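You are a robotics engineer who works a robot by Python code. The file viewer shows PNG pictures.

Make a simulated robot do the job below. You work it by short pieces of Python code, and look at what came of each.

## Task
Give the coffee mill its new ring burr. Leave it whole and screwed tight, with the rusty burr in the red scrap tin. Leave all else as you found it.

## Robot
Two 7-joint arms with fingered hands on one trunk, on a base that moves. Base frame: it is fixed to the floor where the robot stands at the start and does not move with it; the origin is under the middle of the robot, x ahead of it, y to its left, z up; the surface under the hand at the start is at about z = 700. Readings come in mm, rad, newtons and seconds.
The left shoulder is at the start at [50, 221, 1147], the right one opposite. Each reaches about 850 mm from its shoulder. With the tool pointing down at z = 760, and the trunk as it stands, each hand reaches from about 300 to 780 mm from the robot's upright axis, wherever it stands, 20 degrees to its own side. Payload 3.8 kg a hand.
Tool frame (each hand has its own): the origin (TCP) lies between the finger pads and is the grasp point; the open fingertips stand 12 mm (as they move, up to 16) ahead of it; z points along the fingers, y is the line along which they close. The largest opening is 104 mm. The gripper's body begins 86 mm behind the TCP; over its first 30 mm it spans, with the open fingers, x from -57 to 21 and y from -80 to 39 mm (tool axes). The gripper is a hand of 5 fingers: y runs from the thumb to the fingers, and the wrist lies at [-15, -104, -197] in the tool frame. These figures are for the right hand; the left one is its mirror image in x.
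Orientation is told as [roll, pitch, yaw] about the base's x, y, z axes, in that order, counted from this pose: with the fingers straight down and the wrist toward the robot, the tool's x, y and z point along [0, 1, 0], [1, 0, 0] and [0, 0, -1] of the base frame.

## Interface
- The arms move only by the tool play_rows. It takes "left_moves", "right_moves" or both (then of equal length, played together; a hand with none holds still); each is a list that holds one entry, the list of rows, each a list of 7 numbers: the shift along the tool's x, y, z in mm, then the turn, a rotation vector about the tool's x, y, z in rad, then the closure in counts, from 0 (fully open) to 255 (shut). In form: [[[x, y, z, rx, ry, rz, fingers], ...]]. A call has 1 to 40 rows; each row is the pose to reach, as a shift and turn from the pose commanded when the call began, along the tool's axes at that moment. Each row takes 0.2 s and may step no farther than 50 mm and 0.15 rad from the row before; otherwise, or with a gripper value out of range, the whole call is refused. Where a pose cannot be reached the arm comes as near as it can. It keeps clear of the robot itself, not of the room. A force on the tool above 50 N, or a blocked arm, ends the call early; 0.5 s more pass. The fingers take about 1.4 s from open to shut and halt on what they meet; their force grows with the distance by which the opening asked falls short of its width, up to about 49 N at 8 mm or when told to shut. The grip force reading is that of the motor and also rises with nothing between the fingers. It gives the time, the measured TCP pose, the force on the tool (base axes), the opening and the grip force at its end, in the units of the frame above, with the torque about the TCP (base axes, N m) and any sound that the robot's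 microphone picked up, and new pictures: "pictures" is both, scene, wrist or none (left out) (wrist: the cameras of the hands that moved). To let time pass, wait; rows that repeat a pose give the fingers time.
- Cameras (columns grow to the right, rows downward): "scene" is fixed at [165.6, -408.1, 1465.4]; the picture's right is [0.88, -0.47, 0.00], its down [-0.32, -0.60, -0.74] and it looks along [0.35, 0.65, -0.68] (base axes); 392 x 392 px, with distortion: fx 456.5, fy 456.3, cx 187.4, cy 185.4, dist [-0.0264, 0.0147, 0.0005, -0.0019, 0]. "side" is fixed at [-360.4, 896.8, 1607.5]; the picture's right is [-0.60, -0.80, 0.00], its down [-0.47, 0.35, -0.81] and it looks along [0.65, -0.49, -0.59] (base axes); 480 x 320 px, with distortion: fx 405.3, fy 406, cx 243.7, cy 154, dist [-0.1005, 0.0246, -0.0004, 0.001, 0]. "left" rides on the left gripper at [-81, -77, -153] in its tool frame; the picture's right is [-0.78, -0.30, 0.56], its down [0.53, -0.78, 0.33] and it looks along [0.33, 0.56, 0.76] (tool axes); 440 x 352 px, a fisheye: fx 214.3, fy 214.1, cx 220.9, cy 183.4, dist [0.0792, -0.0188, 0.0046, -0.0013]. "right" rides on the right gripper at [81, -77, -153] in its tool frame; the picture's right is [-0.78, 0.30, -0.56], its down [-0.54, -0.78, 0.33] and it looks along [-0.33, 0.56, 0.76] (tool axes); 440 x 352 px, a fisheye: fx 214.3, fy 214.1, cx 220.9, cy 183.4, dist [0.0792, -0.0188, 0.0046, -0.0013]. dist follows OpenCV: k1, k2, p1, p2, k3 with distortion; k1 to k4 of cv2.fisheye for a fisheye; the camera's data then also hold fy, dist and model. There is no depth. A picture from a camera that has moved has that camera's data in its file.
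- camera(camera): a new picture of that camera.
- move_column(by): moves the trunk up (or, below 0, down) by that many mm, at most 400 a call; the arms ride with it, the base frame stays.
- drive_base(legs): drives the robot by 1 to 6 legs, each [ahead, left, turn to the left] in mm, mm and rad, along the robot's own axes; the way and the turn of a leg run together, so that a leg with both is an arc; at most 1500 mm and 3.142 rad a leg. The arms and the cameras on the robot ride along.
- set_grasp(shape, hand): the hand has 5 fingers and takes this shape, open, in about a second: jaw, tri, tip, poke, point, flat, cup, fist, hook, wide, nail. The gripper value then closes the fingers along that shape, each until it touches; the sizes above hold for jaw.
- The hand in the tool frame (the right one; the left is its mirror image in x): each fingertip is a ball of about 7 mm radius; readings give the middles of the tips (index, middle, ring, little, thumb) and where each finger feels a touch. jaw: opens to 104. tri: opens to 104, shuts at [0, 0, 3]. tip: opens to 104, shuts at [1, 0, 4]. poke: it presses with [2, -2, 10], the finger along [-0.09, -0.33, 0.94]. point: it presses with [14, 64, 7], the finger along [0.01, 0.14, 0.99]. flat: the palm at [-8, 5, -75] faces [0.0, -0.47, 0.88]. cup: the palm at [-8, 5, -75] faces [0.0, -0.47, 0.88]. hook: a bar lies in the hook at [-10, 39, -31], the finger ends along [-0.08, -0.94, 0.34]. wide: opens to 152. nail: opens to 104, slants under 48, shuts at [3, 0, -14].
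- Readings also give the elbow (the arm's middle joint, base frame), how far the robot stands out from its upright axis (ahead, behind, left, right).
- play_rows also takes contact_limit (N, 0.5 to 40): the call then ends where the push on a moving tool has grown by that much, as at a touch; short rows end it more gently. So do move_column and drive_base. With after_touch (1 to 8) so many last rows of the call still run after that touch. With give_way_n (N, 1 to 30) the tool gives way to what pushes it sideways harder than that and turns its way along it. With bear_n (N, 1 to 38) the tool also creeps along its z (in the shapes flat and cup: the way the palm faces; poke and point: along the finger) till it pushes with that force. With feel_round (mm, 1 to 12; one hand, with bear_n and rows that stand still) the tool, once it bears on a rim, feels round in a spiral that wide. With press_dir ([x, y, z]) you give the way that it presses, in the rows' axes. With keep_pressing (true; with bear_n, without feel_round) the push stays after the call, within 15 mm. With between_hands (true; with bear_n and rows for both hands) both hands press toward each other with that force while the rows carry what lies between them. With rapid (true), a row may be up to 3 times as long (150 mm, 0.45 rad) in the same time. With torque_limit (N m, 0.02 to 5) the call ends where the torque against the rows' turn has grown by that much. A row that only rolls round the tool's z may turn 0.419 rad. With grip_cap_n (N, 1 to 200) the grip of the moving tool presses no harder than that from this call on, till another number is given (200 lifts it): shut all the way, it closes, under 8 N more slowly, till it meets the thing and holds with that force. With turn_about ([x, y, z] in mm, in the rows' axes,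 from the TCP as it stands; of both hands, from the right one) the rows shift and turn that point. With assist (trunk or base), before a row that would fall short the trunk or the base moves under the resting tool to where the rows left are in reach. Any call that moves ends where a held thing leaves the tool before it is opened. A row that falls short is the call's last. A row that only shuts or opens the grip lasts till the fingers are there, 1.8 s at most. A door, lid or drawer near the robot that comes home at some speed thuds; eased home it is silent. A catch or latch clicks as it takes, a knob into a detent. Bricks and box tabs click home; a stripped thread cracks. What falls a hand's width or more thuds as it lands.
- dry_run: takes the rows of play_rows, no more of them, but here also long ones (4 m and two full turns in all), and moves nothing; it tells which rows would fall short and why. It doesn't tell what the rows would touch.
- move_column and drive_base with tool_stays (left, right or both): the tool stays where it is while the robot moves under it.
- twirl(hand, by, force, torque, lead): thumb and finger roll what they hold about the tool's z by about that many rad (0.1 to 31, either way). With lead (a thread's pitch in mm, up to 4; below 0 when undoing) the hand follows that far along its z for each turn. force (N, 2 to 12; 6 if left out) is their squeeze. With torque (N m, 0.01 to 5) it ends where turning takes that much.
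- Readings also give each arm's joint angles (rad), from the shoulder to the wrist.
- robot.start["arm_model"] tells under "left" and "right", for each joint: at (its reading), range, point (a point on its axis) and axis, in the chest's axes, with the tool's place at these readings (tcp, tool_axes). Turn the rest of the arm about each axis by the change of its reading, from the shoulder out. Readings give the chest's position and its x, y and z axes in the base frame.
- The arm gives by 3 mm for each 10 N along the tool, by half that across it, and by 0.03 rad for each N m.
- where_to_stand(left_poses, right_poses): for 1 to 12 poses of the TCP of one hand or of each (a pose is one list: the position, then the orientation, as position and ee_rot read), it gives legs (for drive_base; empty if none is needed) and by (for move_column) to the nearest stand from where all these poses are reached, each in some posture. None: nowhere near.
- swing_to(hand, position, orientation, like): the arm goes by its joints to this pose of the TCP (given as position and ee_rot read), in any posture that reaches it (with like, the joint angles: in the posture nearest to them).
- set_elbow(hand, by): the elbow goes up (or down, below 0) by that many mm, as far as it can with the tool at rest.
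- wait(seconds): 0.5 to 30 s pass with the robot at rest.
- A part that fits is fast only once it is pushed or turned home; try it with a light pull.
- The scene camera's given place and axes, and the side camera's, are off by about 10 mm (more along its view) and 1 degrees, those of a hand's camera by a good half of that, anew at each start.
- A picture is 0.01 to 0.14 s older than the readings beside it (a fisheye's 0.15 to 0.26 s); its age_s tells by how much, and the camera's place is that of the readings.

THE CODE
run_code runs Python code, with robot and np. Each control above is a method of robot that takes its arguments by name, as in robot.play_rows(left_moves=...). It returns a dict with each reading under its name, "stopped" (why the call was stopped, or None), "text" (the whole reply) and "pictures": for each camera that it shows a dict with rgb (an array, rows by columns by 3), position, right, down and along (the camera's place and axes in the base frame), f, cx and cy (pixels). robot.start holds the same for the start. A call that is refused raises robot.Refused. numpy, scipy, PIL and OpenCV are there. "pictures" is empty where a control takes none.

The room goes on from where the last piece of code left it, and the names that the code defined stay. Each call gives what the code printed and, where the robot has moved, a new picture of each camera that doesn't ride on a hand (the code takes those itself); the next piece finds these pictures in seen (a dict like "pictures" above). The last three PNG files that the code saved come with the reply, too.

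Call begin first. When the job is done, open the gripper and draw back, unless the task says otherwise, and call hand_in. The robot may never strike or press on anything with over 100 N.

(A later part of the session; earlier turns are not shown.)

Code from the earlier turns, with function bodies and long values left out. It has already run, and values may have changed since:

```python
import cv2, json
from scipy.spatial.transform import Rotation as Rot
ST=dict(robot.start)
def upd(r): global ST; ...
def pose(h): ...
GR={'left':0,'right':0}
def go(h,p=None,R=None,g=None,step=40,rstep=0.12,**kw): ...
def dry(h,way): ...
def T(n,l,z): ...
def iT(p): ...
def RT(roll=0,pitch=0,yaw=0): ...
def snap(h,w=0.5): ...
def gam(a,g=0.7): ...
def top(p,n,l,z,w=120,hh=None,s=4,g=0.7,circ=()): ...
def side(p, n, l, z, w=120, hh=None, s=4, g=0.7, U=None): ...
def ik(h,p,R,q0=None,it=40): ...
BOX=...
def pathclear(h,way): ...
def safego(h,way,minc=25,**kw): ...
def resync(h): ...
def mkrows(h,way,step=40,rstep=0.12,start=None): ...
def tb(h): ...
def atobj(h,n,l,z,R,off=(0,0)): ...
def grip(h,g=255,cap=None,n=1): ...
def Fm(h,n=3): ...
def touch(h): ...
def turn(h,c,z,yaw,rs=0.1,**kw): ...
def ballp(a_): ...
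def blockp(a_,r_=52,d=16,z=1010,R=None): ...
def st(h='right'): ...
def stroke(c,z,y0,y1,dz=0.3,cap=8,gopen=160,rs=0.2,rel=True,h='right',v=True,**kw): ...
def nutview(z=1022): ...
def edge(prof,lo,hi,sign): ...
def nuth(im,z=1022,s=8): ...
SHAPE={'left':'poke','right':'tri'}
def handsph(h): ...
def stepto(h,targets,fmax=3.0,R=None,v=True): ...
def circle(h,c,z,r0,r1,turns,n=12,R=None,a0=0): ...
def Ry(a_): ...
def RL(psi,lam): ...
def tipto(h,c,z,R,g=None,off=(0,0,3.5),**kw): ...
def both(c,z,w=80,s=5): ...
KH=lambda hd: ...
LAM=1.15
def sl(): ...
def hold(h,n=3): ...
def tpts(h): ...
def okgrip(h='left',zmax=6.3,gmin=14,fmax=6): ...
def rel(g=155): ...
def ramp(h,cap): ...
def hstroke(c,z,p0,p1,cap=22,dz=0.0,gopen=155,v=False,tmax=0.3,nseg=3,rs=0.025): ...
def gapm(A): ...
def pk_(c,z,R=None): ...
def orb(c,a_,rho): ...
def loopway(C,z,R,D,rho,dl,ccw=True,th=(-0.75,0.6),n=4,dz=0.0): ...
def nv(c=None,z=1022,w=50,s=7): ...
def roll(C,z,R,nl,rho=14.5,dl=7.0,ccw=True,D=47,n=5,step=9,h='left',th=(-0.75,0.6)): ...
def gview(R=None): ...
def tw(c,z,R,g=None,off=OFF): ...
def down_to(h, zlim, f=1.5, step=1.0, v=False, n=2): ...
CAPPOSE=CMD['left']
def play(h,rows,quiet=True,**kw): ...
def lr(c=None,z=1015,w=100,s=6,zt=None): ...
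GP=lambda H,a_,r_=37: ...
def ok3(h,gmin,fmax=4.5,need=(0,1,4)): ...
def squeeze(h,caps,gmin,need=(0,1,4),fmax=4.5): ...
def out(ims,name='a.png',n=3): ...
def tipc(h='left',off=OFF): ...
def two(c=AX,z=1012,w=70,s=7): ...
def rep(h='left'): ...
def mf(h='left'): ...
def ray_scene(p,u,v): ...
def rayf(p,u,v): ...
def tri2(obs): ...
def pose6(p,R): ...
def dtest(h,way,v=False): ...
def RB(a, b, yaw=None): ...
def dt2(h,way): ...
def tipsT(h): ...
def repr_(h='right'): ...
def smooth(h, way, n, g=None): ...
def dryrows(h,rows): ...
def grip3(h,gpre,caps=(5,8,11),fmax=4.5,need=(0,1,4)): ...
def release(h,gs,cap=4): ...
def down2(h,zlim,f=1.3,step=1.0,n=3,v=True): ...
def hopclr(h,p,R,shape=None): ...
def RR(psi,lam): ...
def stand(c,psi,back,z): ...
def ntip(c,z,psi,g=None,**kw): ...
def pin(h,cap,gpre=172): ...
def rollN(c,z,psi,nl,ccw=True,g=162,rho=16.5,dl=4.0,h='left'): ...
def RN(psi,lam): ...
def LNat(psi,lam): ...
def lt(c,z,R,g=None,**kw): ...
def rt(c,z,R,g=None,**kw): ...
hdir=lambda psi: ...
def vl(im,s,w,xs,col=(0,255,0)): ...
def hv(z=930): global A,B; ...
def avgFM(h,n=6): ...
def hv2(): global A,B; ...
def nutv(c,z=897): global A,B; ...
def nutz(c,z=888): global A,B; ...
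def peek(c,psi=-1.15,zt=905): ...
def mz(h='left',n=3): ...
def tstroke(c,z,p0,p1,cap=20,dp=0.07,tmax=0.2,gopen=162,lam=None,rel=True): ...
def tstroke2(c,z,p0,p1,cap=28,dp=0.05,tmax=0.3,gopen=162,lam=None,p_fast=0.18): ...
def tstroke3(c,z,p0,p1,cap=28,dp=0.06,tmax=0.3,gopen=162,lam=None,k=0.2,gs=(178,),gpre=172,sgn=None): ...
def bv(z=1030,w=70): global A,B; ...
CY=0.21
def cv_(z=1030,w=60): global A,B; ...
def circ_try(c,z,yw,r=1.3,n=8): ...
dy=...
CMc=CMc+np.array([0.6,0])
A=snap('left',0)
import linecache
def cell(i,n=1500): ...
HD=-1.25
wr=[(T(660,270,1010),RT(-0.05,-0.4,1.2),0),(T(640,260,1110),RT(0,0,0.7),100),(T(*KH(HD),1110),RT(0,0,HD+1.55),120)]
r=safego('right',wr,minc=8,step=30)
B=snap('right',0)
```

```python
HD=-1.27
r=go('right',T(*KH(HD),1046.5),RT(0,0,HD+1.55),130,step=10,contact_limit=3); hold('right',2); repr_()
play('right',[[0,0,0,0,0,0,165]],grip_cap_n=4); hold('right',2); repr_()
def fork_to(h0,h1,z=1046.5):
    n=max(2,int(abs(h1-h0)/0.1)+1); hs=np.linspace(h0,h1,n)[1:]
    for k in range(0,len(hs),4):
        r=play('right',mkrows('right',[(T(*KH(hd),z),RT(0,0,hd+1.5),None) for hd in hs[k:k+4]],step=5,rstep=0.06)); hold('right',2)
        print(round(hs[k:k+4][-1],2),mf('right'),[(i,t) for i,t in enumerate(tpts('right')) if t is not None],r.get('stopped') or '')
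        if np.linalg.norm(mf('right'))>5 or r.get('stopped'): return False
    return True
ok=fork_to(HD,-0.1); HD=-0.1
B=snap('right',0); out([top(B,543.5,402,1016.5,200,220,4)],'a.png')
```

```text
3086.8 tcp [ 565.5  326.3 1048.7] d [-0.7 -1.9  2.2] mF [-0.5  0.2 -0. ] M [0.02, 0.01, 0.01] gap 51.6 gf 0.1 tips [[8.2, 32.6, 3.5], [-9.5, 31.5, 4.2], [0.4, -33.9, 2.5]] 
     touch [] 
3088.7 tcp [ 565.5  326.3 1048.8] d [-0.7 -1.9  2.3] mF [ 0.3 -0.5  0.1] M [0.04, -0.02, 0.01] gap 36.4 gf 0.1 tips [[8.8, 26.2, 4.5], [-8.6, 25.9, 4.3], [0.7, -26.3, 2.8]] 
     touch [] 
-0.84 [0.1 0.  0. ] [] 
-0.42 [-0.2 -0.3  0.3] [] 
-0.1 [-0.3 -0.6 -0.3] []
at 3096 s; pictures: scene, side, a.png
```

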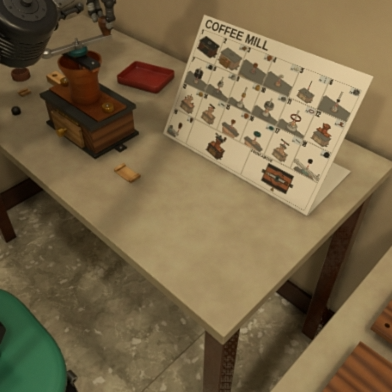

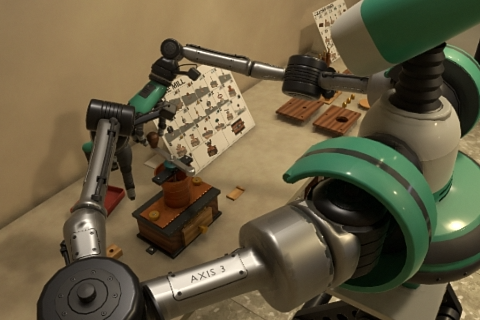

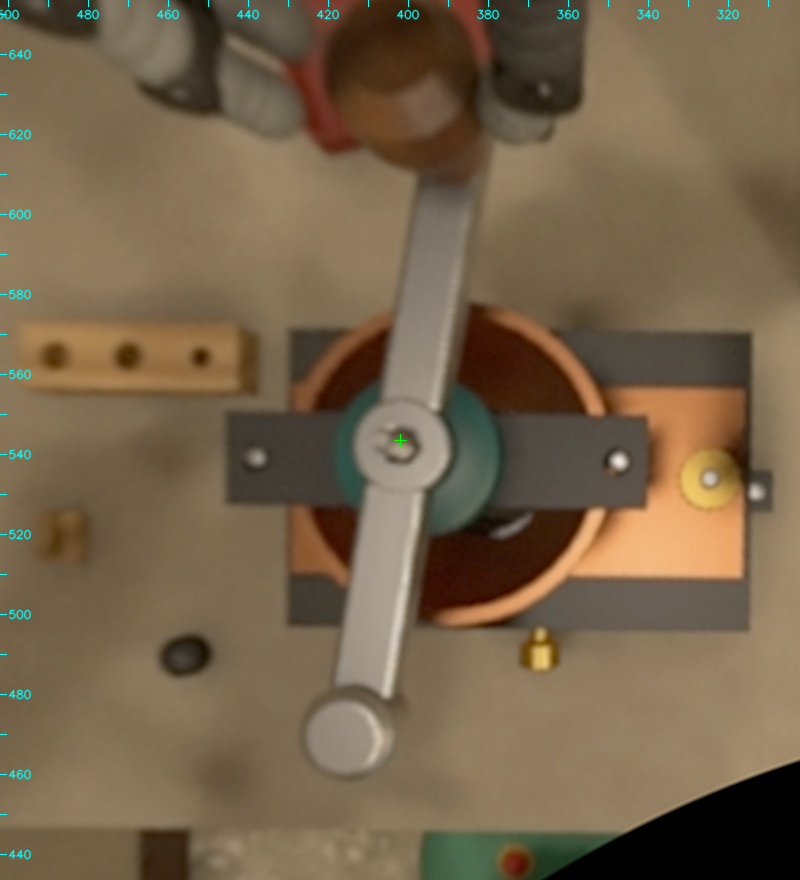

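```python
BOX['crank']=([458,380,985],[637,428,1062])
PN=np.array([444.5,610.0]); RC=RL(-0.85,LAM)
wayL=[(T(470,610,1060),RL(-0.7,0.55),150),tw((460,610),1000,RC,150),tw(PN,900,RC,150),tw(PN,815,RC,150)]
q=ST['left_joint angles']; p0,Ra=pose('left')
for i,row in enumerate(mkrows('left',wayL,25,0.1)):
    p=p0+Ra@row[:3]; R=Ra@Rot.from_rotvec(row[3:6]).as_matrix(); q,e,J=ik('left',p,R,q)
    if i%3==0: print(np.round(iT(p)),np.round(q,2).tolist(),round(e,3))
dry('left',wayL+[tw(PN,787,RC,150)])
r=safego('left',wayL,minc=10,step=30)
if r is not None:
    hold('left',3); rep(); print(ST['left_joint angles'])
    A=snap('left',0); B=snap('right',0); print(iT(A['position']))
    out([vl(side(A,*PN,800,80,80,9),9,80,(0,)),gam(cv2.resize(A['rgb'],None,fx=2,fy=2),0.7)],'a.png')
```

```text
[ 488.  595. 1095.] [1.61, 1.18, -1.46, 2.06, 1.26, -1.11, 0.49] 0.0
[ 479.  603. 1077.] [1.6, 1.21, -1.52, 2.19, 1.03, -1.11, 0.43] 0.0
[ 469.  611. 1060.] [1.56, 1.24, -1.59, 2.3, 0.77, -1.12, 0.37] 0.0
[ 464.  610. 1035.] [1.46, 1.21, -1.7, 2.39, 0.33, -1.18, 0.45] 0.0
[ 459.  609. 1010.] [1.34, 1.16, -1.83, 2.4, -0.12, -1.27, 0.48] 0.0
[451. 609. 961.] [1.23, 1.09, -1.92, 2.31, -0.37, -1.3, 0.56] 0.0
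[442. 609. 901.] [1.12, 1.01, -1.98, 2.17, -0.51, -1.31, 0.68] 0.0
[442. 609. 838.] [1.02, 0.9, -2.01, 1.96, -0.61, -1.3, 0.81] 0.0
every row is in reach
left fingertips at the last pose, as now bent (base frame): [[289.0, 686.0, 788.0], [215.0, 683.0, 816.0], [210.0, 684.0, 834.0], [209.0, 683.0, 846.0], [186.0, 747.0, 788.0]]
clear hand 23 base arm 116 table ikerr 0.0
3103.5 tip [444.9 609.4 815.7] d [ 0.4 -0.6  0.7] F [-0.7  0.7  0.5] M [-0. -0. -0.] gap 42.3 gf 0.1 I [-0.3, 27.6, 4.1] T [-0.1, -28.2, 3.0] touch [] 
[0.97, 0.853, -2.004, 1.883, -0.641, -1.29, 0.846]
[260.  556.  800.8]
at 3104 s; pictures: scene, side, a.png
```

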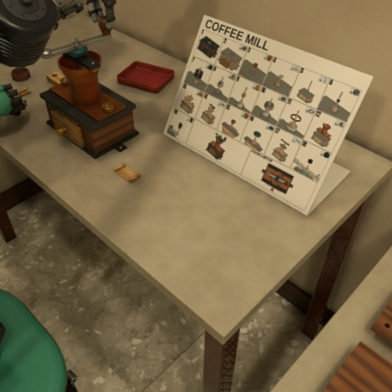

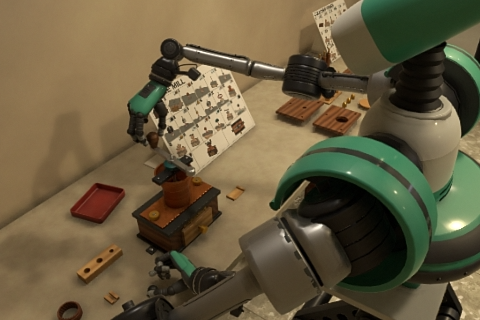

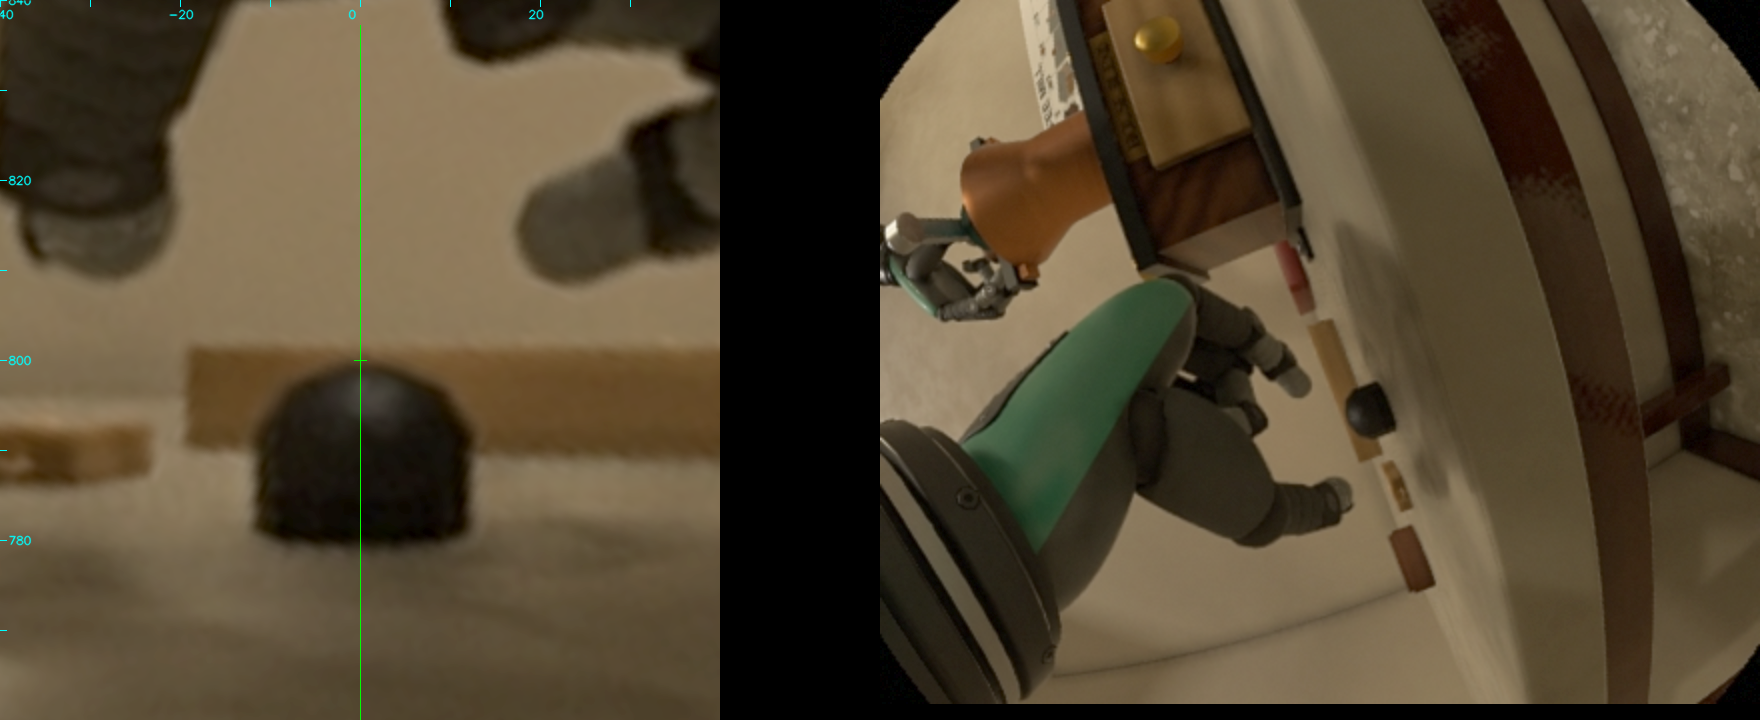

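```python
i0=vl(side(A,*PN,795,50,50,12),12,50,(0,)); d=iT(T(*PN,0)-A['position']); print(np.round(d[:2]/np.linalg.norm(d[:2]),2).tolist())
lt(PN,815,RL(-1.45,LAM),150,rstep=0.08); hold('left',3); rep()
A=snap('left',0); d=iT(T(*PN,0)-A['position']); print(np.round(d[:2]/np.linalg.norm(d[:2]),2).tolist(),ST['left_joint angles'])
i1=vl(side(A,*PN,795,50,50,12),12,50,(0,))
lt(PN,815,RC,150,rstep=0.08); hold('left',3); rep(); A=snap('left',0)
out([i0,i1,vl(side(A,*PN,795,50,50,12),12,50,(0,))],'a.png')
```

```text
[0.96, 0.28]
3106.3 tip [445.4 610.7 815.6] d [0.9 0.7 0.6] F [-0.1  0.3 -0.9] M [-0.  0.  0.] gap 42.3 gf 0.2 I [-0.3, 27.6, 4.1] T [-0.1, -28.2, 3.0] touch [] 
[0.95, -0.32] [1.096, 1.107, -2.128, 1.826, -1.37, -0.682, 1.251]
3108.9 tip [445.2 611.3 815.2] d [0.7 1.3 0.2] F [-0.2 -0.6 -0.1] M [ 0.  0. -0.] gap 42.3 gf 0.1 I [-0.3, 27.6, 4.1] T [-0.1, -28.2, 3.0] touch []
at 3109 s; pictures: scene, side, a.png
```

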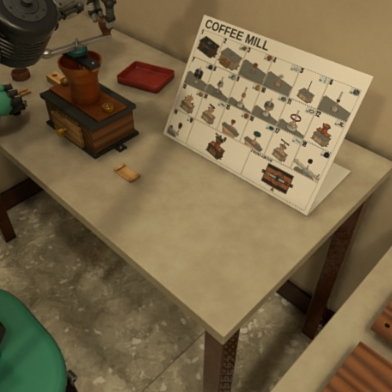

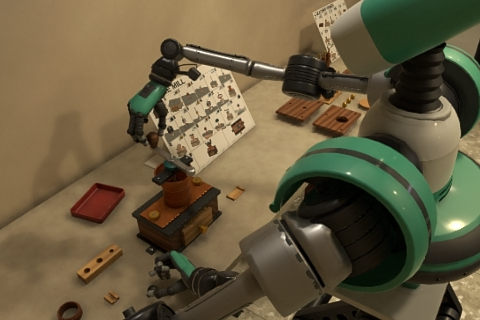

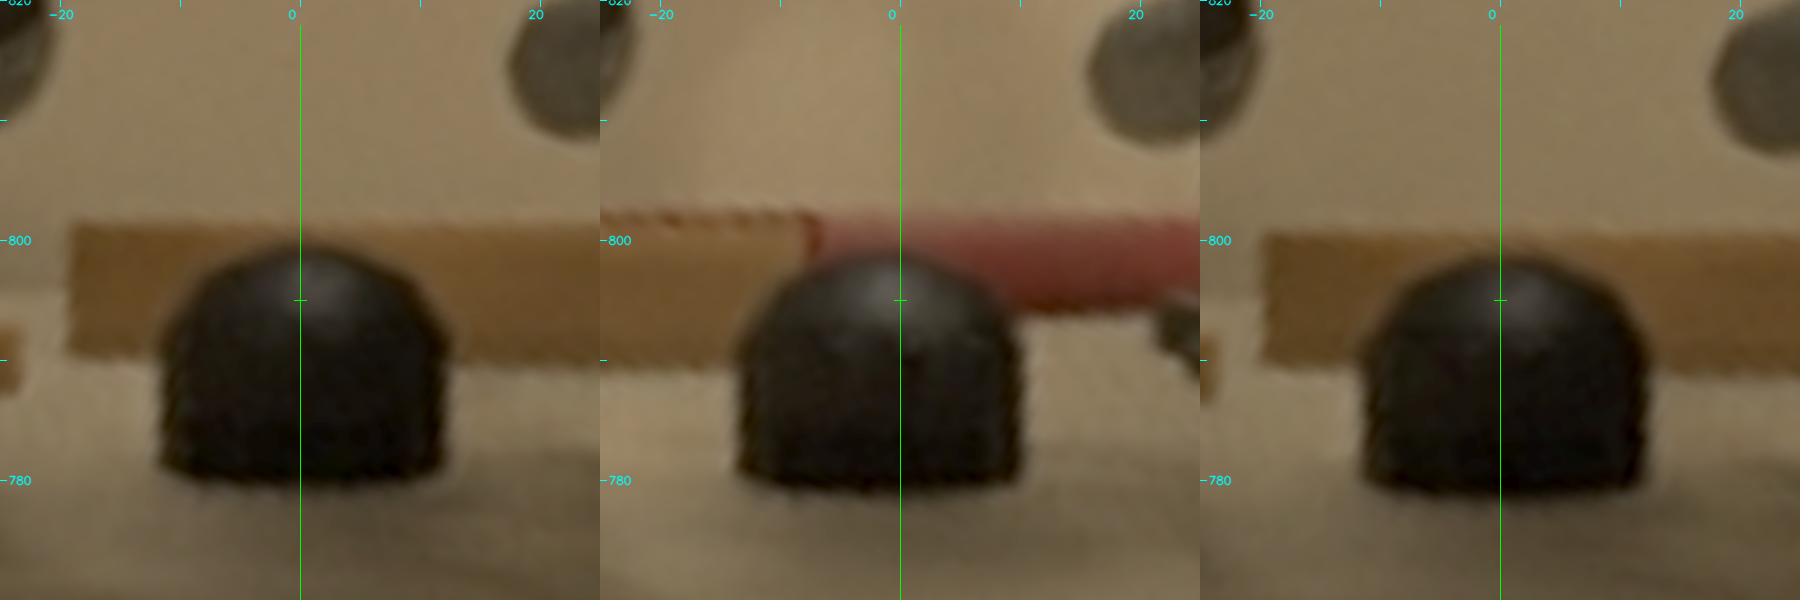

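```python
PN=np.array([445.7,610.4])
r=lt(PN,792,RC,155,step=8,contact_limit=2.5); hold('left',2)
r=lt(PN,786.7,RC,155,step=2,contact_limit=2.0); hold('left',3); rep()
PW=24
ok=pin('left',12,gpre=176); print(ok); rep()
if ok:
    lt(PN,793,RC,step=3); hold('left',2); rep()
    lt(PN,825,RC,step=8); hold('left',3); rep()
A=snap('left',0); t=tipc()
out([vl(side(A,t[0],t[1],t[2],60,60,12),12,60,(0,))],'a.png',2)
```

```text
3112.6 tip [446.9 610.8 787.8] d [1.2 0.4 1.1] F [-0.1  0.7  0.4] M [ 0.  -0.  -0.1] gap 40.8 gf 0.0 I [-0.3, 27.6, 4.1] T [-0.2, -29.1, 2.2] touch [(4, [-6.1, -28.3, 5.7])] 
True
3116.4 tip [447.  611.  787.8] d [1.3 0.6 1.1] F [-0.2 -0.6  0.5] M [ 0.  0. -0.] gap 22.5 gf 5.5 I [-0.3, 17.8, 4.3] T [-0.7, -17.2, 3.0] touch [(0, [-2.2, 13.2, 4.4]), (4, [-0.7, -11.9, 3.3])] 
3117.8 tip [447.2 610.9 793. ] d [ 1.4  0.5 -0. ] F [-0.3  0.5 -0.2] M [-0.   0.1  0. ] gap 22.2 gf 5.5 I [-1.2, 18.3, 3.9] T [-0.7, -17.2, 3.0] touch [(0, [1.0, 12.8, 3.7]), (4, [0.5, -10.3, 3.2])] 
3119.7 tip [446.5 610.9 824.9] d [ 0.8  0.6 -0.1] F [ 0.3 -0.2 -0.3] M [ 0. -0. -0.] gap 22.2 gf 6.0 I [-1.2, 18.3, 3.9] T [-0.7, -17.2, 3.0] touch [(0, [0.3, 13.5, 4.4]), (4, [-0.3, -11.1, 2.8])]
at 3120 s; pictures: scene, side, a.png
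```

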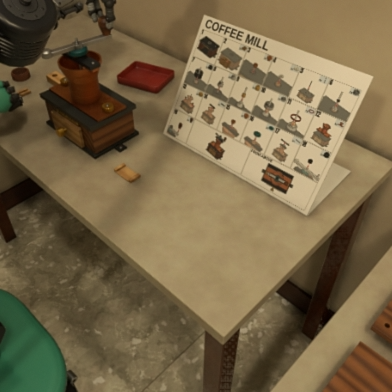

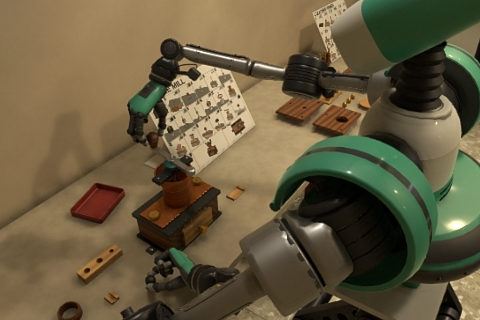

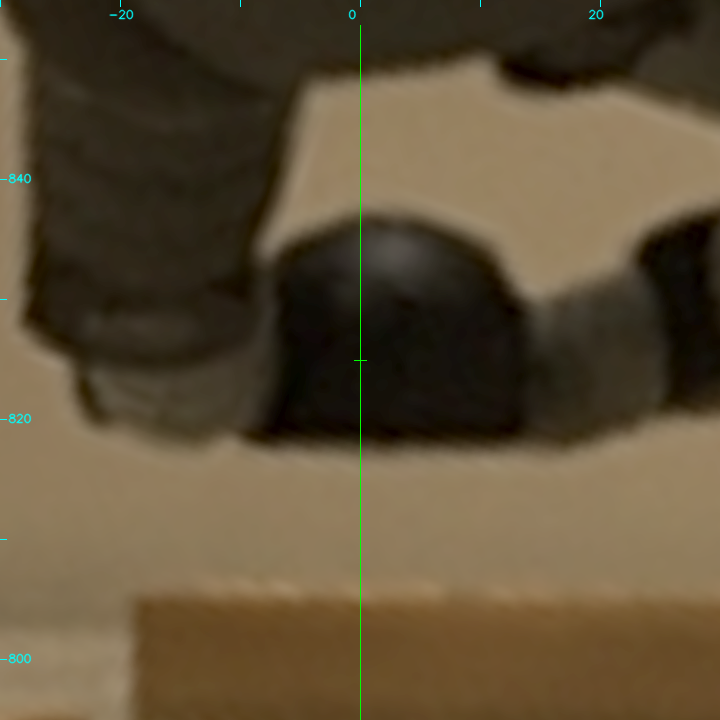

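```python
play('left',[[0,0,0,0,0,0,255]]*4,grip_cap_n=9); rep()
play('left',[[0,0,0,0,0,0,255]]*4,grip_cap_n=12); hold('left',3); rep(); print(GR)
A=snap('left',0); t=tipc()
out([vl(side(A,t[0],t[1],t[2],60,60,12),12,60,(0,))],'a.png',2)
NP=np.array([543.5,402.0]); RM=RL(-1.05,LAM)
wayL=[tw(PN,900,RC),tw((470,600),1030,RC),tw((490,520),1075,RL(-1.0,LAM)),tw((520,430),1075,RM),tw(NP,1060,RM)]
pathclear('left',wayL); dry('left',wayL+[tw(NP,1025,RM),tw(NP,1025,RL(-0.8,LAM)),tw(NP,1025,RL(-1.6,LAM))])
q=ST['left_joint angles']; p0,Ra=pose('left')
for i,row in enumerate(mkrows('left',wayL+[tw(NP,1025,RL(-1.6,LAM))],25,0.1)):
    p=p0+Ra@row[:3]; R=Ra@Rot.from_rotvec(row[3:6]).as_matrix(); q,e,J=ik('left',p,R,q)
    if i%3==0: print(np.round(iT(p)),np.round(q,2).tolist(),round(e,3))
```

```text
3120.7 tip [446.5 610.8 824.9] d [ 0.8  0.4 -0.1] F [-0.3 -0.3  0. ] M [-0. -0. -0.] gap 19.0 gf 4.5 I [-1.2, 18.3, 3.9] T [1.3, -16.8, 2.3] touch [(0, [-0.3, 13.0, 4.5]), (4, [0.0, -11.4, 3.1])] 
3122.3 tip [446.5 610.8 824.9] d [ 0.8  0.5 -0.1] F [-0.4 -0.2 -0.6] M [ 0. -0.  0.] gap 19.9 gf 5.1 I [-0.5, 18.3, 4.1] T [0.4, -16.9, 2.2] touch [(0, [0.1, 12.9, 4.5]), (4, [0.4, -11.5, 3.0])] 
{'left': 255, 'right': 165}
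clear hand -1 crank arm 98 crank ikerr 0.002
every row is in reach
left fingertips at the last pose, as now bent (base frame): [[401.0, 531.0, 1024.0], [345.0, 537.0, 1058.0], [345.0, 539.0, 1075.0], [344.0, 540.0, 1088.0], [391.0, 565.0, 1025.0]]
[445. 609. 851.] [0.98, 0.93, -1.94, 1.99, -0.62, -1.26, 0.76] 0.0
[449. 608. 923.] [1.09, 1.05, -1.89, 2.2, -0.49, -1.28, 0.61] 0.0
[461. 603. 988.] [1.2, 1.1, -1.82, 2.33, -0.31, -1.28, 0.48] 0.0
[ 474.  579. 1042.] [1.31, 1.08, -1.73, 2.39, -0.12, -1.3, 0.37] 0.0
[ 488.  520. 1076.] [1.39, 0.94, -1.67, 2.35, 0.02, -1.29, 0.28] 0.0
[ 510.  452. 1076.] [1.39, 0.69, -1.65, 2.19, 0.05, -1.34, 0.27] 0.0
[ 541.  401. 1062.] [1.38, 0.5, -1.65, 1.98, 0.05, -1.31, 0.28] 0.002
[ 540.  402. 1044.] [1.38, 0.67, -1.71, 2.03, 0.0, -0.93, 0.23] 0.0
[ 540.  402. 1027.] [1.4, 0.8, -1.76, 1.99, -0.04, -0.51, 0.17] 0.0
at 3122 s; pictures: scene, side, a.png
```

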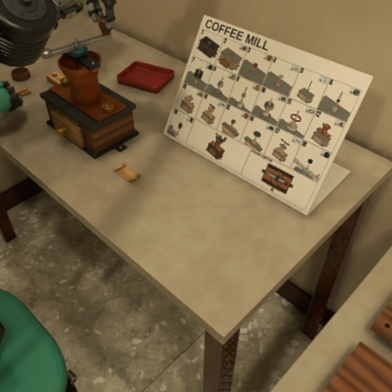

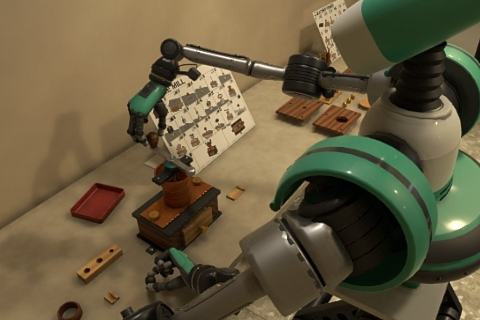

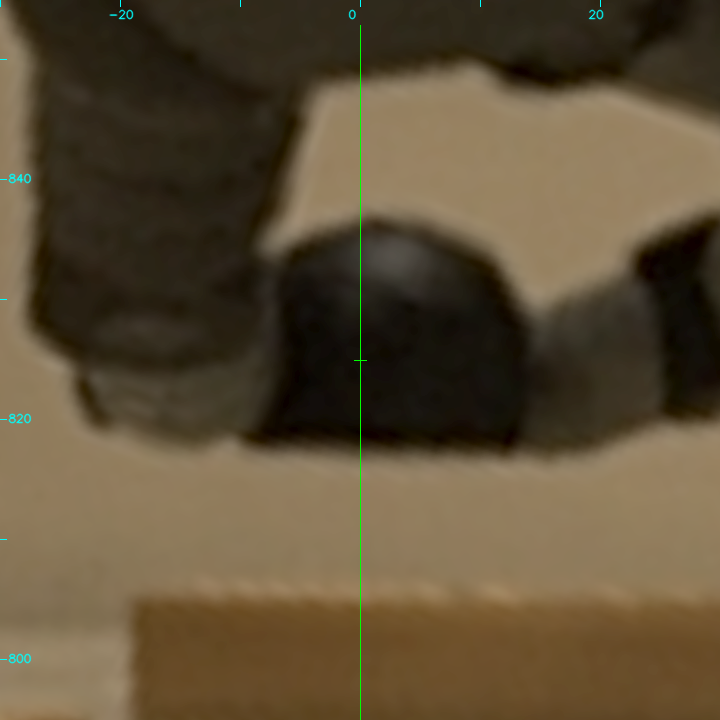

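```python
rows=smooth('left',[w[:2] for w in wayL],38); d=dryrows('left',rows); print(d)
if 'every row' in d:
    r=play('left',rows); hold('left',2); rep()
    ims=[]
    for ps in (-0.85,-1.5,-1.05):
        r=lt(NP,1040,RL(ps,LAM),rstep=0.07,step=6,contact_limit=2.5); hold('left',3); rep()
        A=snap('left',0); d=iT(T(*NP,0)-A['position']); print(np.round(d[:2]/np.linalg.norm(d[:2]),2).tolist())
        ims.append(vl(side(A,*NP,1032,44,44,14),14,44,(0,)))
        if r.get('stopped'): break
    out(ims,'a.png',3)
    B=snap('right',0); print(iT(B['position'])); out([vl(side(B,*NP,1035,60,70,10),10,60,(0,)),top(B,*NP,1045,70,70,10,circ=(12,))],'b.png')
```

```text
every row is in reach
3130.8 tip [ 544.6  401.9 1059.5] d [ 1.1 -0.1 -0.5] F [ 0.1 -0.3 -0.1] M [ 0. -0. -0.] gap 19.9 gf 4.9 I [-0.5, 18.3, 4.1] T [0.4, -16.9, 2.2] touch [(0, [0.1, 13.5, 4.3]), (4, [0.6, -10.8, 3.6])] 
3132.8 tip [ 543.7  402.  1040.2] d [0.2 0.  0.2] F [0.3 0.3 0.9] M [ 0.  0. -0.] gap 19.1 gf 5.0 I [-0.5, 18.3, 4.1] T [-0.1, -17.6, 3.0] touch [(0, [-1.3, 13.5, 3.4]), (4, [-0.3, -10.6, 3.0])] 
[0.96, 0.28]
3135.8 tip [ 543.7  402.7 1040.5] d [0.2 0.7 0.5] F [-0.1  1.   0. ] M [0. 0. 0.] gap 19.4 gf 5.3 I [-0.5, 18.3, 4.1] T [-0.1, -17.6, 3.0] touch [(0, [-0.7, 12.9, 3.8]), (4, [0.4, -10.6, 2.5])] 
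[0.94, -0.35]
3138.3 tip [ 543.1  402.6 1039.7] d [-0.4  0.6 -0.3] F [ 0.5 -0.1 -0.2] M [ 0.1  0.  -0. ] gap 19.7 gf 5.5 I [-1.6, 17.3, 3.4] T [-0.1, -17.6, 3.0] touch [(0, [0.3, 12.4, 3.7]), (4, [-0.2, -11.5, 2.7])] 
[1.0, 0.08]
[ 522.4  334.  1196.9]
at 3138 s; pictures: scene, side, a.png, b.png
```

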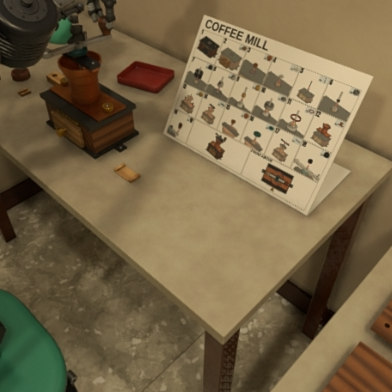

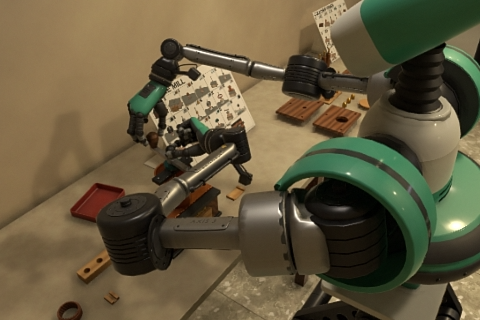

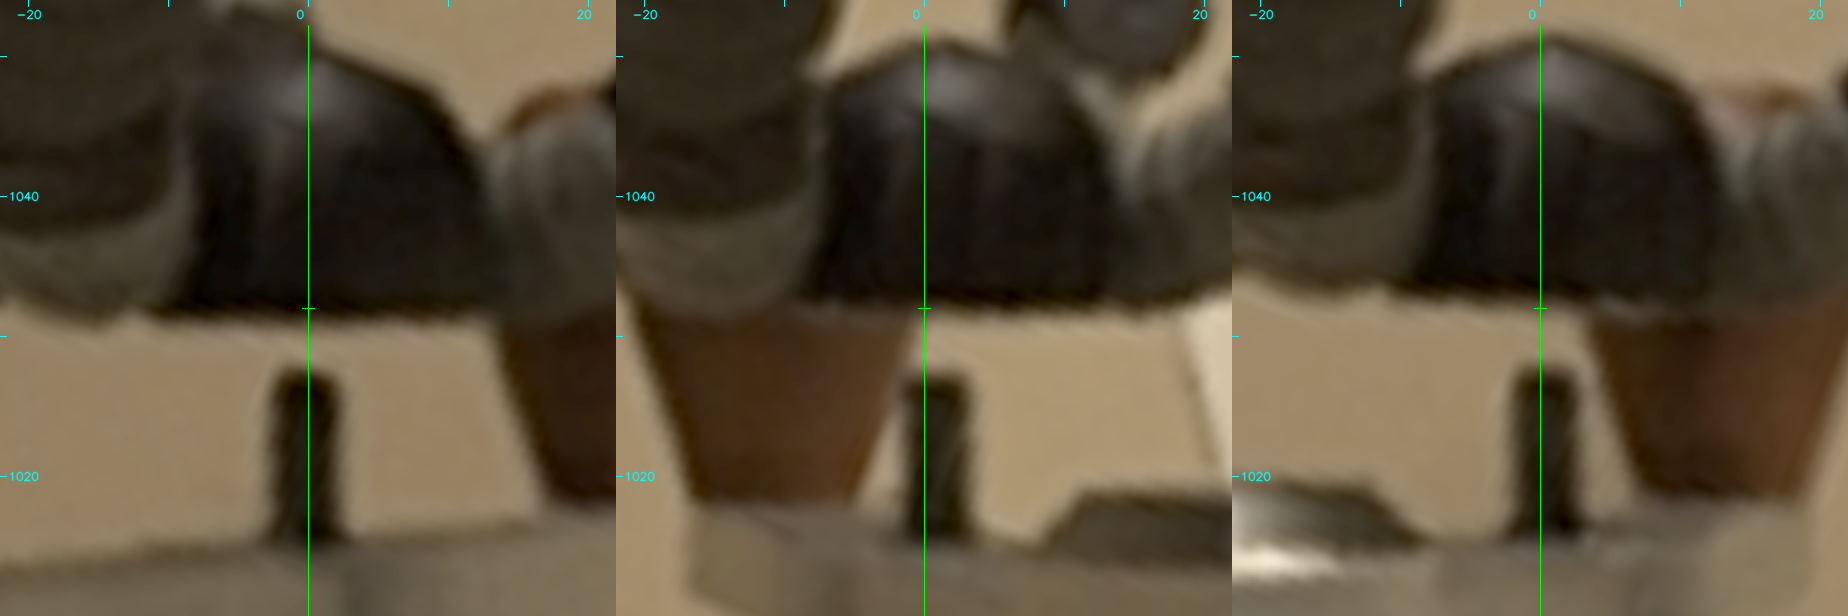

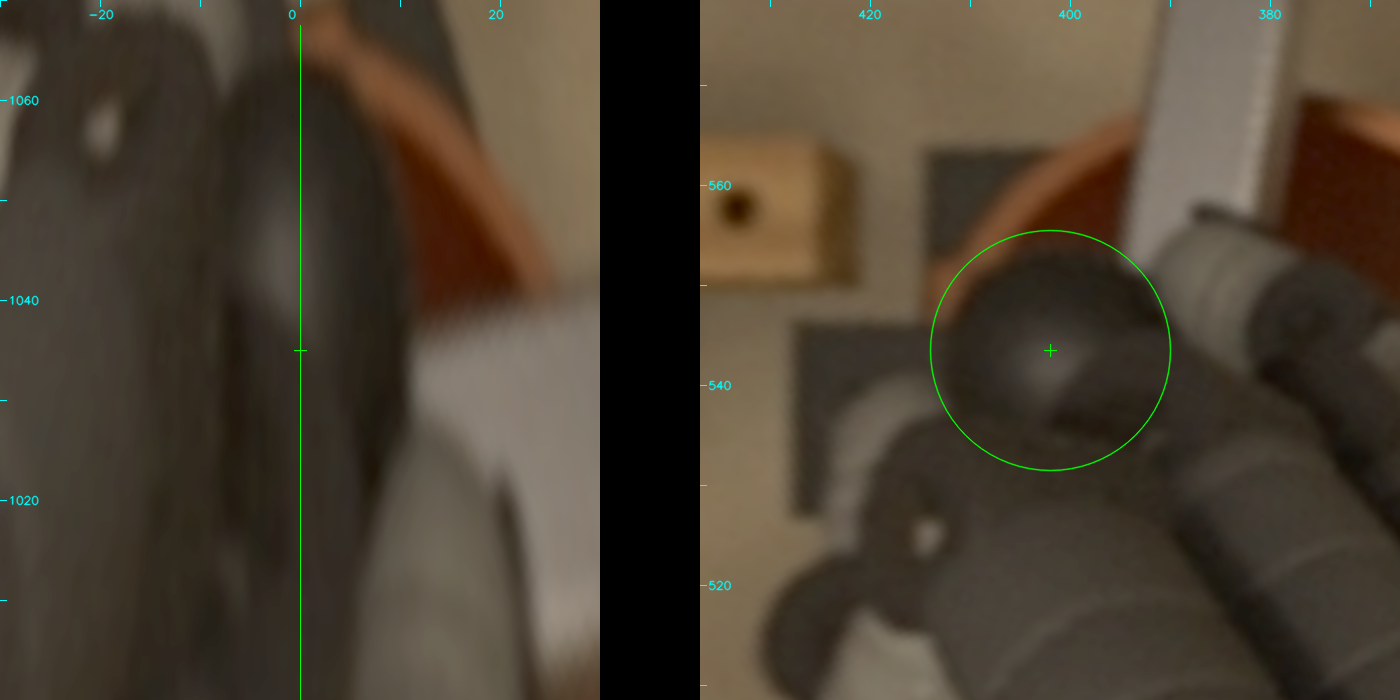

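```python
NPc=NP+np.array([0.4,0.7]); lt(NPc,1038.5,RM)
t=down2('left',1023,f=0.8,step=1.0,n=2); rep()
A=snap('left',0); out([vl(side(A,*NP,1026,50,50,14),14,50,(0,))],'a.png')
```

```text
touch: cmd z 1026.5 F [-0.5  0.2  2. ] F0 -0.03 [(1031.3, 0.31), (1031.2, 0.08), (1031.2, 0.25), (1029.2, 0.55), (1027.9, 2.05)]
3149.5 tip [ 543.9  401.1 1026.9] d [ 0.  -1.6  1.4] F [-0.2 -0.6  1.8] M [-0.  0.  0.] gap 20.2 gf 5.8 I [-0.3, 16.5, 3.6] T [1.2, -17.0, 2.3] touch [(0, [0.3, 12.1, 4.0]), (4, [0.4, -12.1, 2.7])]
at 3150 s; pictures: scene, side, a.png
```

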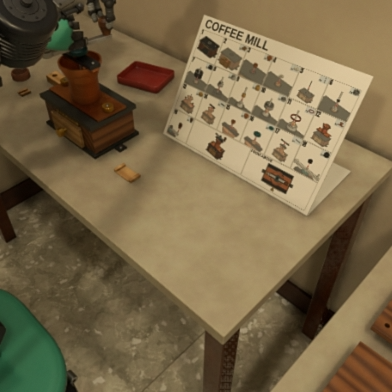

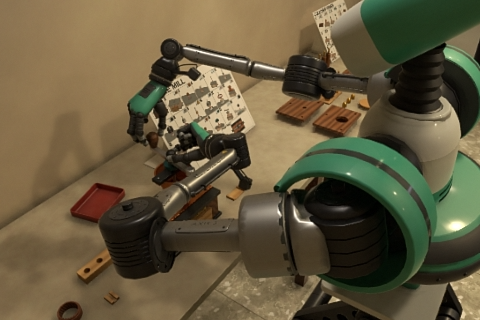

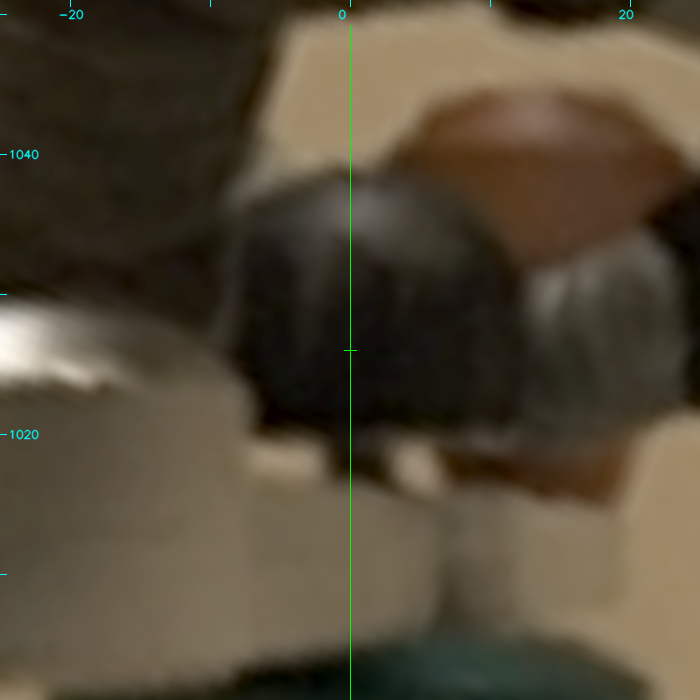

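```python
lt(NPc,1026.3,RM)
release('left',[186,172],cap=3); rep()
C0=np.array([543.6,401.9]); RH=RM
def gv():
    tipto('left',C0,1030,RL(-0.95,LAM),172,off=(0,0,8)); hold('left',2); A=snap('left',0); return vl(side(A,*NP,1024,40,40,15),15,40,(0,))
ims=[gv()]
for ZR in (1026.3,1025.3):
    tipto('left',C0,ZR,RH,172,off=(0,0,12)); hold('left',1)
    ok=roll(C0,ZR,RH,4,ccw=False); rep(); print(mf('right')); ims.append(gv())
    if not ok: break
out(ims,'a.png')
```

```text
3153.1 tip [ 543.7  400.9 1026.2] d [-0.2 -1.8 -0.1] F [ 0.3 -0.3 -0.5] M [-0. -0. -0.] gap 33.4 gf 0.0 I [-0.3, 23.8, 3.8] T [0.7, -24.8, 2.9] touch [] 
3173.1 tip [ 533.1  394.8 1027.4] d [ 0.6 -0.8  0.7] F [-0.8 -0.7 -0.4] M [0. 0. 0.] gap 32.4 gf 0.1 I [0.0, 22.6, 3.4] T [0.7, -24.8, 2.9] touch [] 
[-0.3  0.1 -0. ]
3193.1 tip [ 533.   395.3 1025.9] d [ 0.5 -0.2  0.2] F [ 0.1  0.6 -0.2] M [-0.  0.  0.] gap 31.6 gf 0.1 I [-0.4, 21.9, 3.9] T [0.7, -24.8, 2.9] touch [] 
[0.9 0.1 0.1]
at 3194 s; pictures: scene, side, a.png
```

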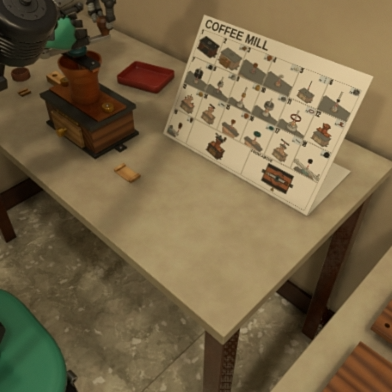

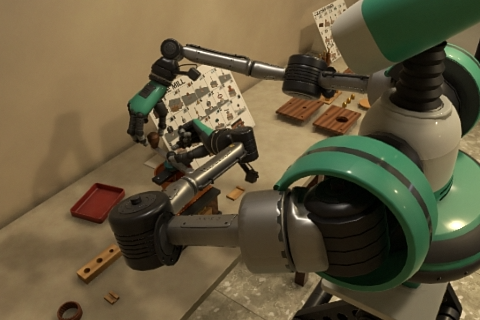

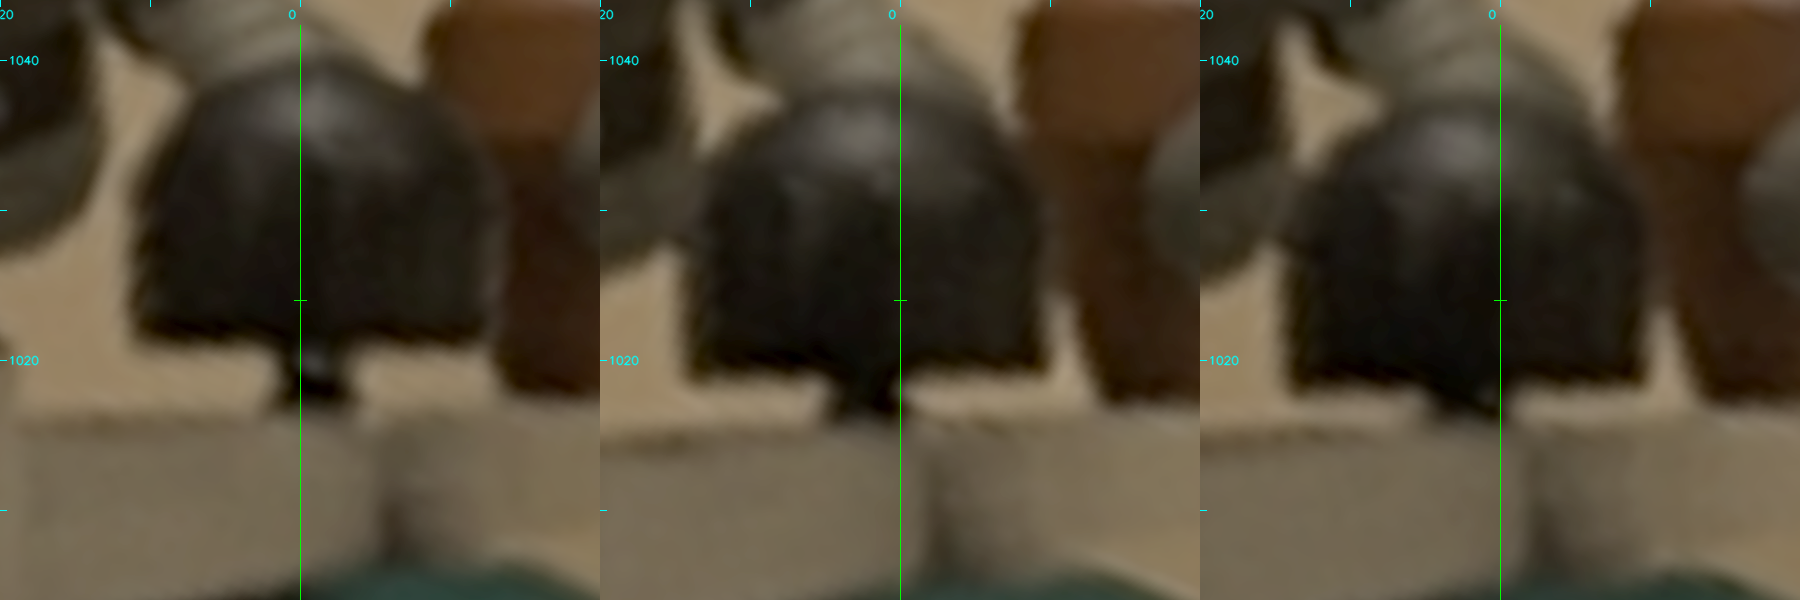

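```python
ims=[]
for ZR in (1025.0,1024.6,1024.4):
    tipto('left',C0,ZR,RH,172,off=(0,0,12)); hold('left',1)
    ok=roll(C0,ZR,RH,4,ccw=False); rep(); print(mf('right')); ims.append(gv())
    if not ok: break
out(ims,'a.png')
```

```text
3212.9 tip [ 532.8  394.2 1025.5] d [ 0.3 -1.3  0.1] F [ 0.4 -0.1  0.7] M [-0.  0. -0.] gap 33.4 gf 0.1 I [0.1, 23.7, 3.6] T [0.7, -24.8, 2.9] touch [] 
[-0.2 -0.3  0.1]
3232.9 tip [ 533.4  393.6 1025. ] d [ 0.9 -1.9 -0. ] F [ 0.1 -0.3  0.5] M [-0. -0. -0.] gap 33.1 gf 0.1 I [-0.3, 24.0, 3.9] T [0.7, -24.8, 2.9] touch [] 
[ 0.2 -0.6  0.4]
3252.6 tip [ 532.3  395.  1025.7] d [-0.2 -0.5  0.9] F [-0.3  0.8 -0.2] M [-0.  0. -0.] gap 31.7 gf 0.1 I [-0.3, 23.4, 4.7] T [1.0, -23.9, 2.7] touch [] 
[ 0.4  0.1 -0.3]
at 3254 s; pictures: scene, side, a.png
```

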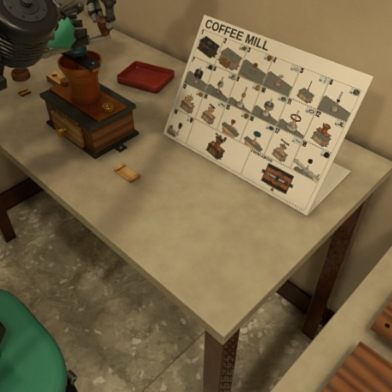

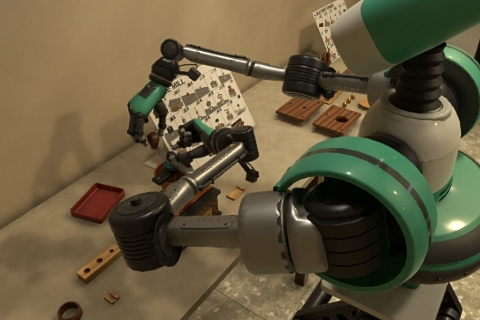

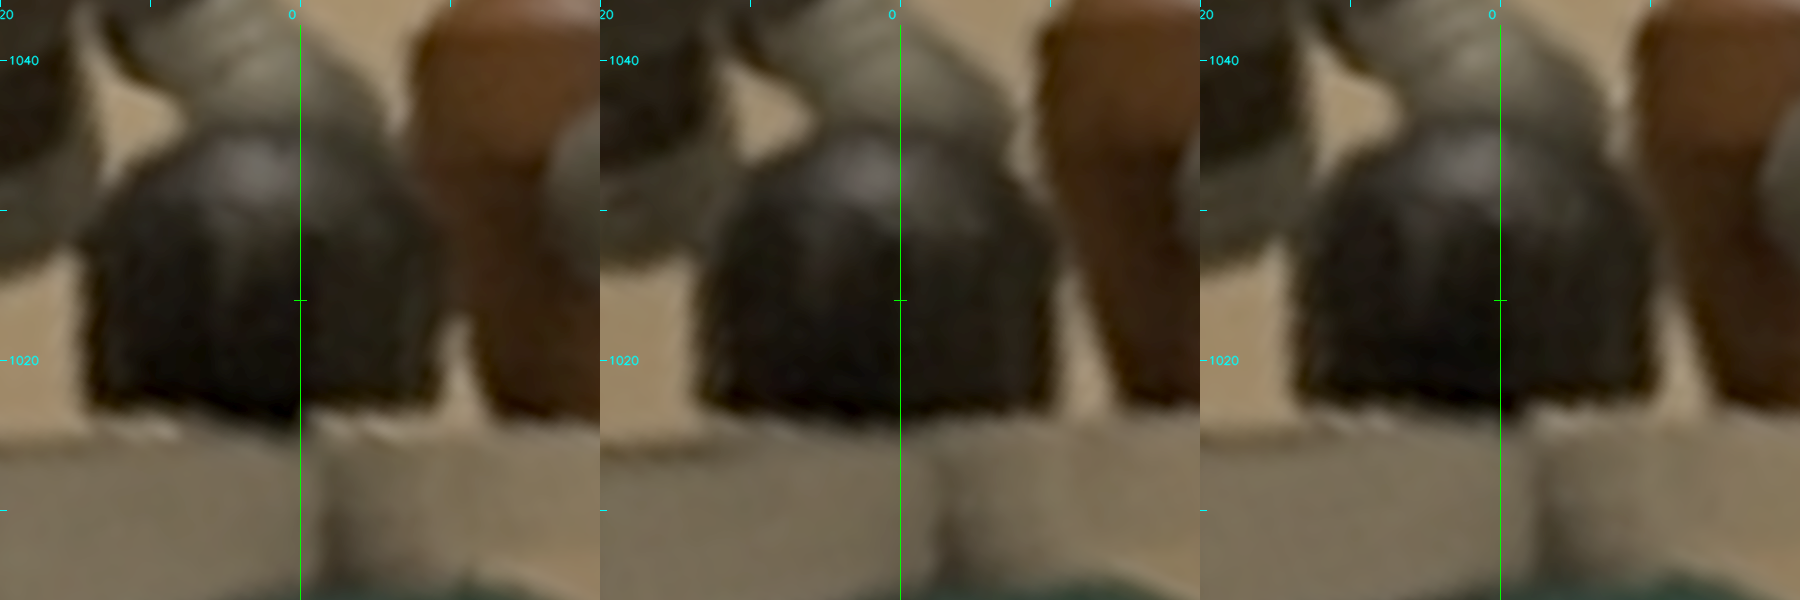

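```python
def tstroke4(c,z,p0,p1,cap=22,dp=0.07,tmax=0.3,gopen=168,rel=True):
    h='left'; sg=np.sign(p1-p0); c=np.array(c,float)
    lt(c,z,RL(p0,LAM),gopen,rstep=0.08); hold(h,2)
    if not pin(h,cap,180): 
        release(h,[186,gopen],cap=4); return None
    m0=mz(); print('start Mz',round(m0,3),end=' '); rep()
    pss=np.arange(p0+sg*dp,p1+sg*1e-6,sg*dp); m=m0; mm=0
    for ps in pss:
        lt(c,z,RL(ps,LAM),rstep=0.035); hold(h,3); F=mf(h); m=0.5*(ST['left_moment'][2]+mz(n=1)); t=tpts(h); mm=max(mm,abs(m))
        print(round(ps,2),'Mz',round(m,3),'F',np.round(F,1),'gf',ST['left_grip_force'],t[0],t[4],'RF',np.round(mf('right'),1),ST.get('stopped') or '')
        if abs(m)>tmax or t[0] is None or t[4] is None or ST.get('stopped') or t[0][1]-t[4][1]<PW-6 or np.linalg.norm(F)>11: break
    if rel: release(h,[186,gopen],cap=4)
    return mm
CC=np.array([543.8,402.7])
m=tstroke4(CC,1024.3,-0.85,-1.56,cap=22,tmax=0.25)
out([gv()],'a.png')
```

```text
bad pinch at 8.5 3259.2 tip [ 540.1  399.6 1025.7] d [-3.7 -3.1  1.4] F [-5.1 -3.8  3.5] M [-0. -0.  0.] gap 13.4 gf 8.1 I [-1.1, 10.7, 3.9] T [-0.7, -13.6, 1.6] touch [(0, [1.8, 9.3, 8.7]), (4, [0.3, -11.1, 3.5])]
at 3265 s; pictures: scene, side, a.png
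```

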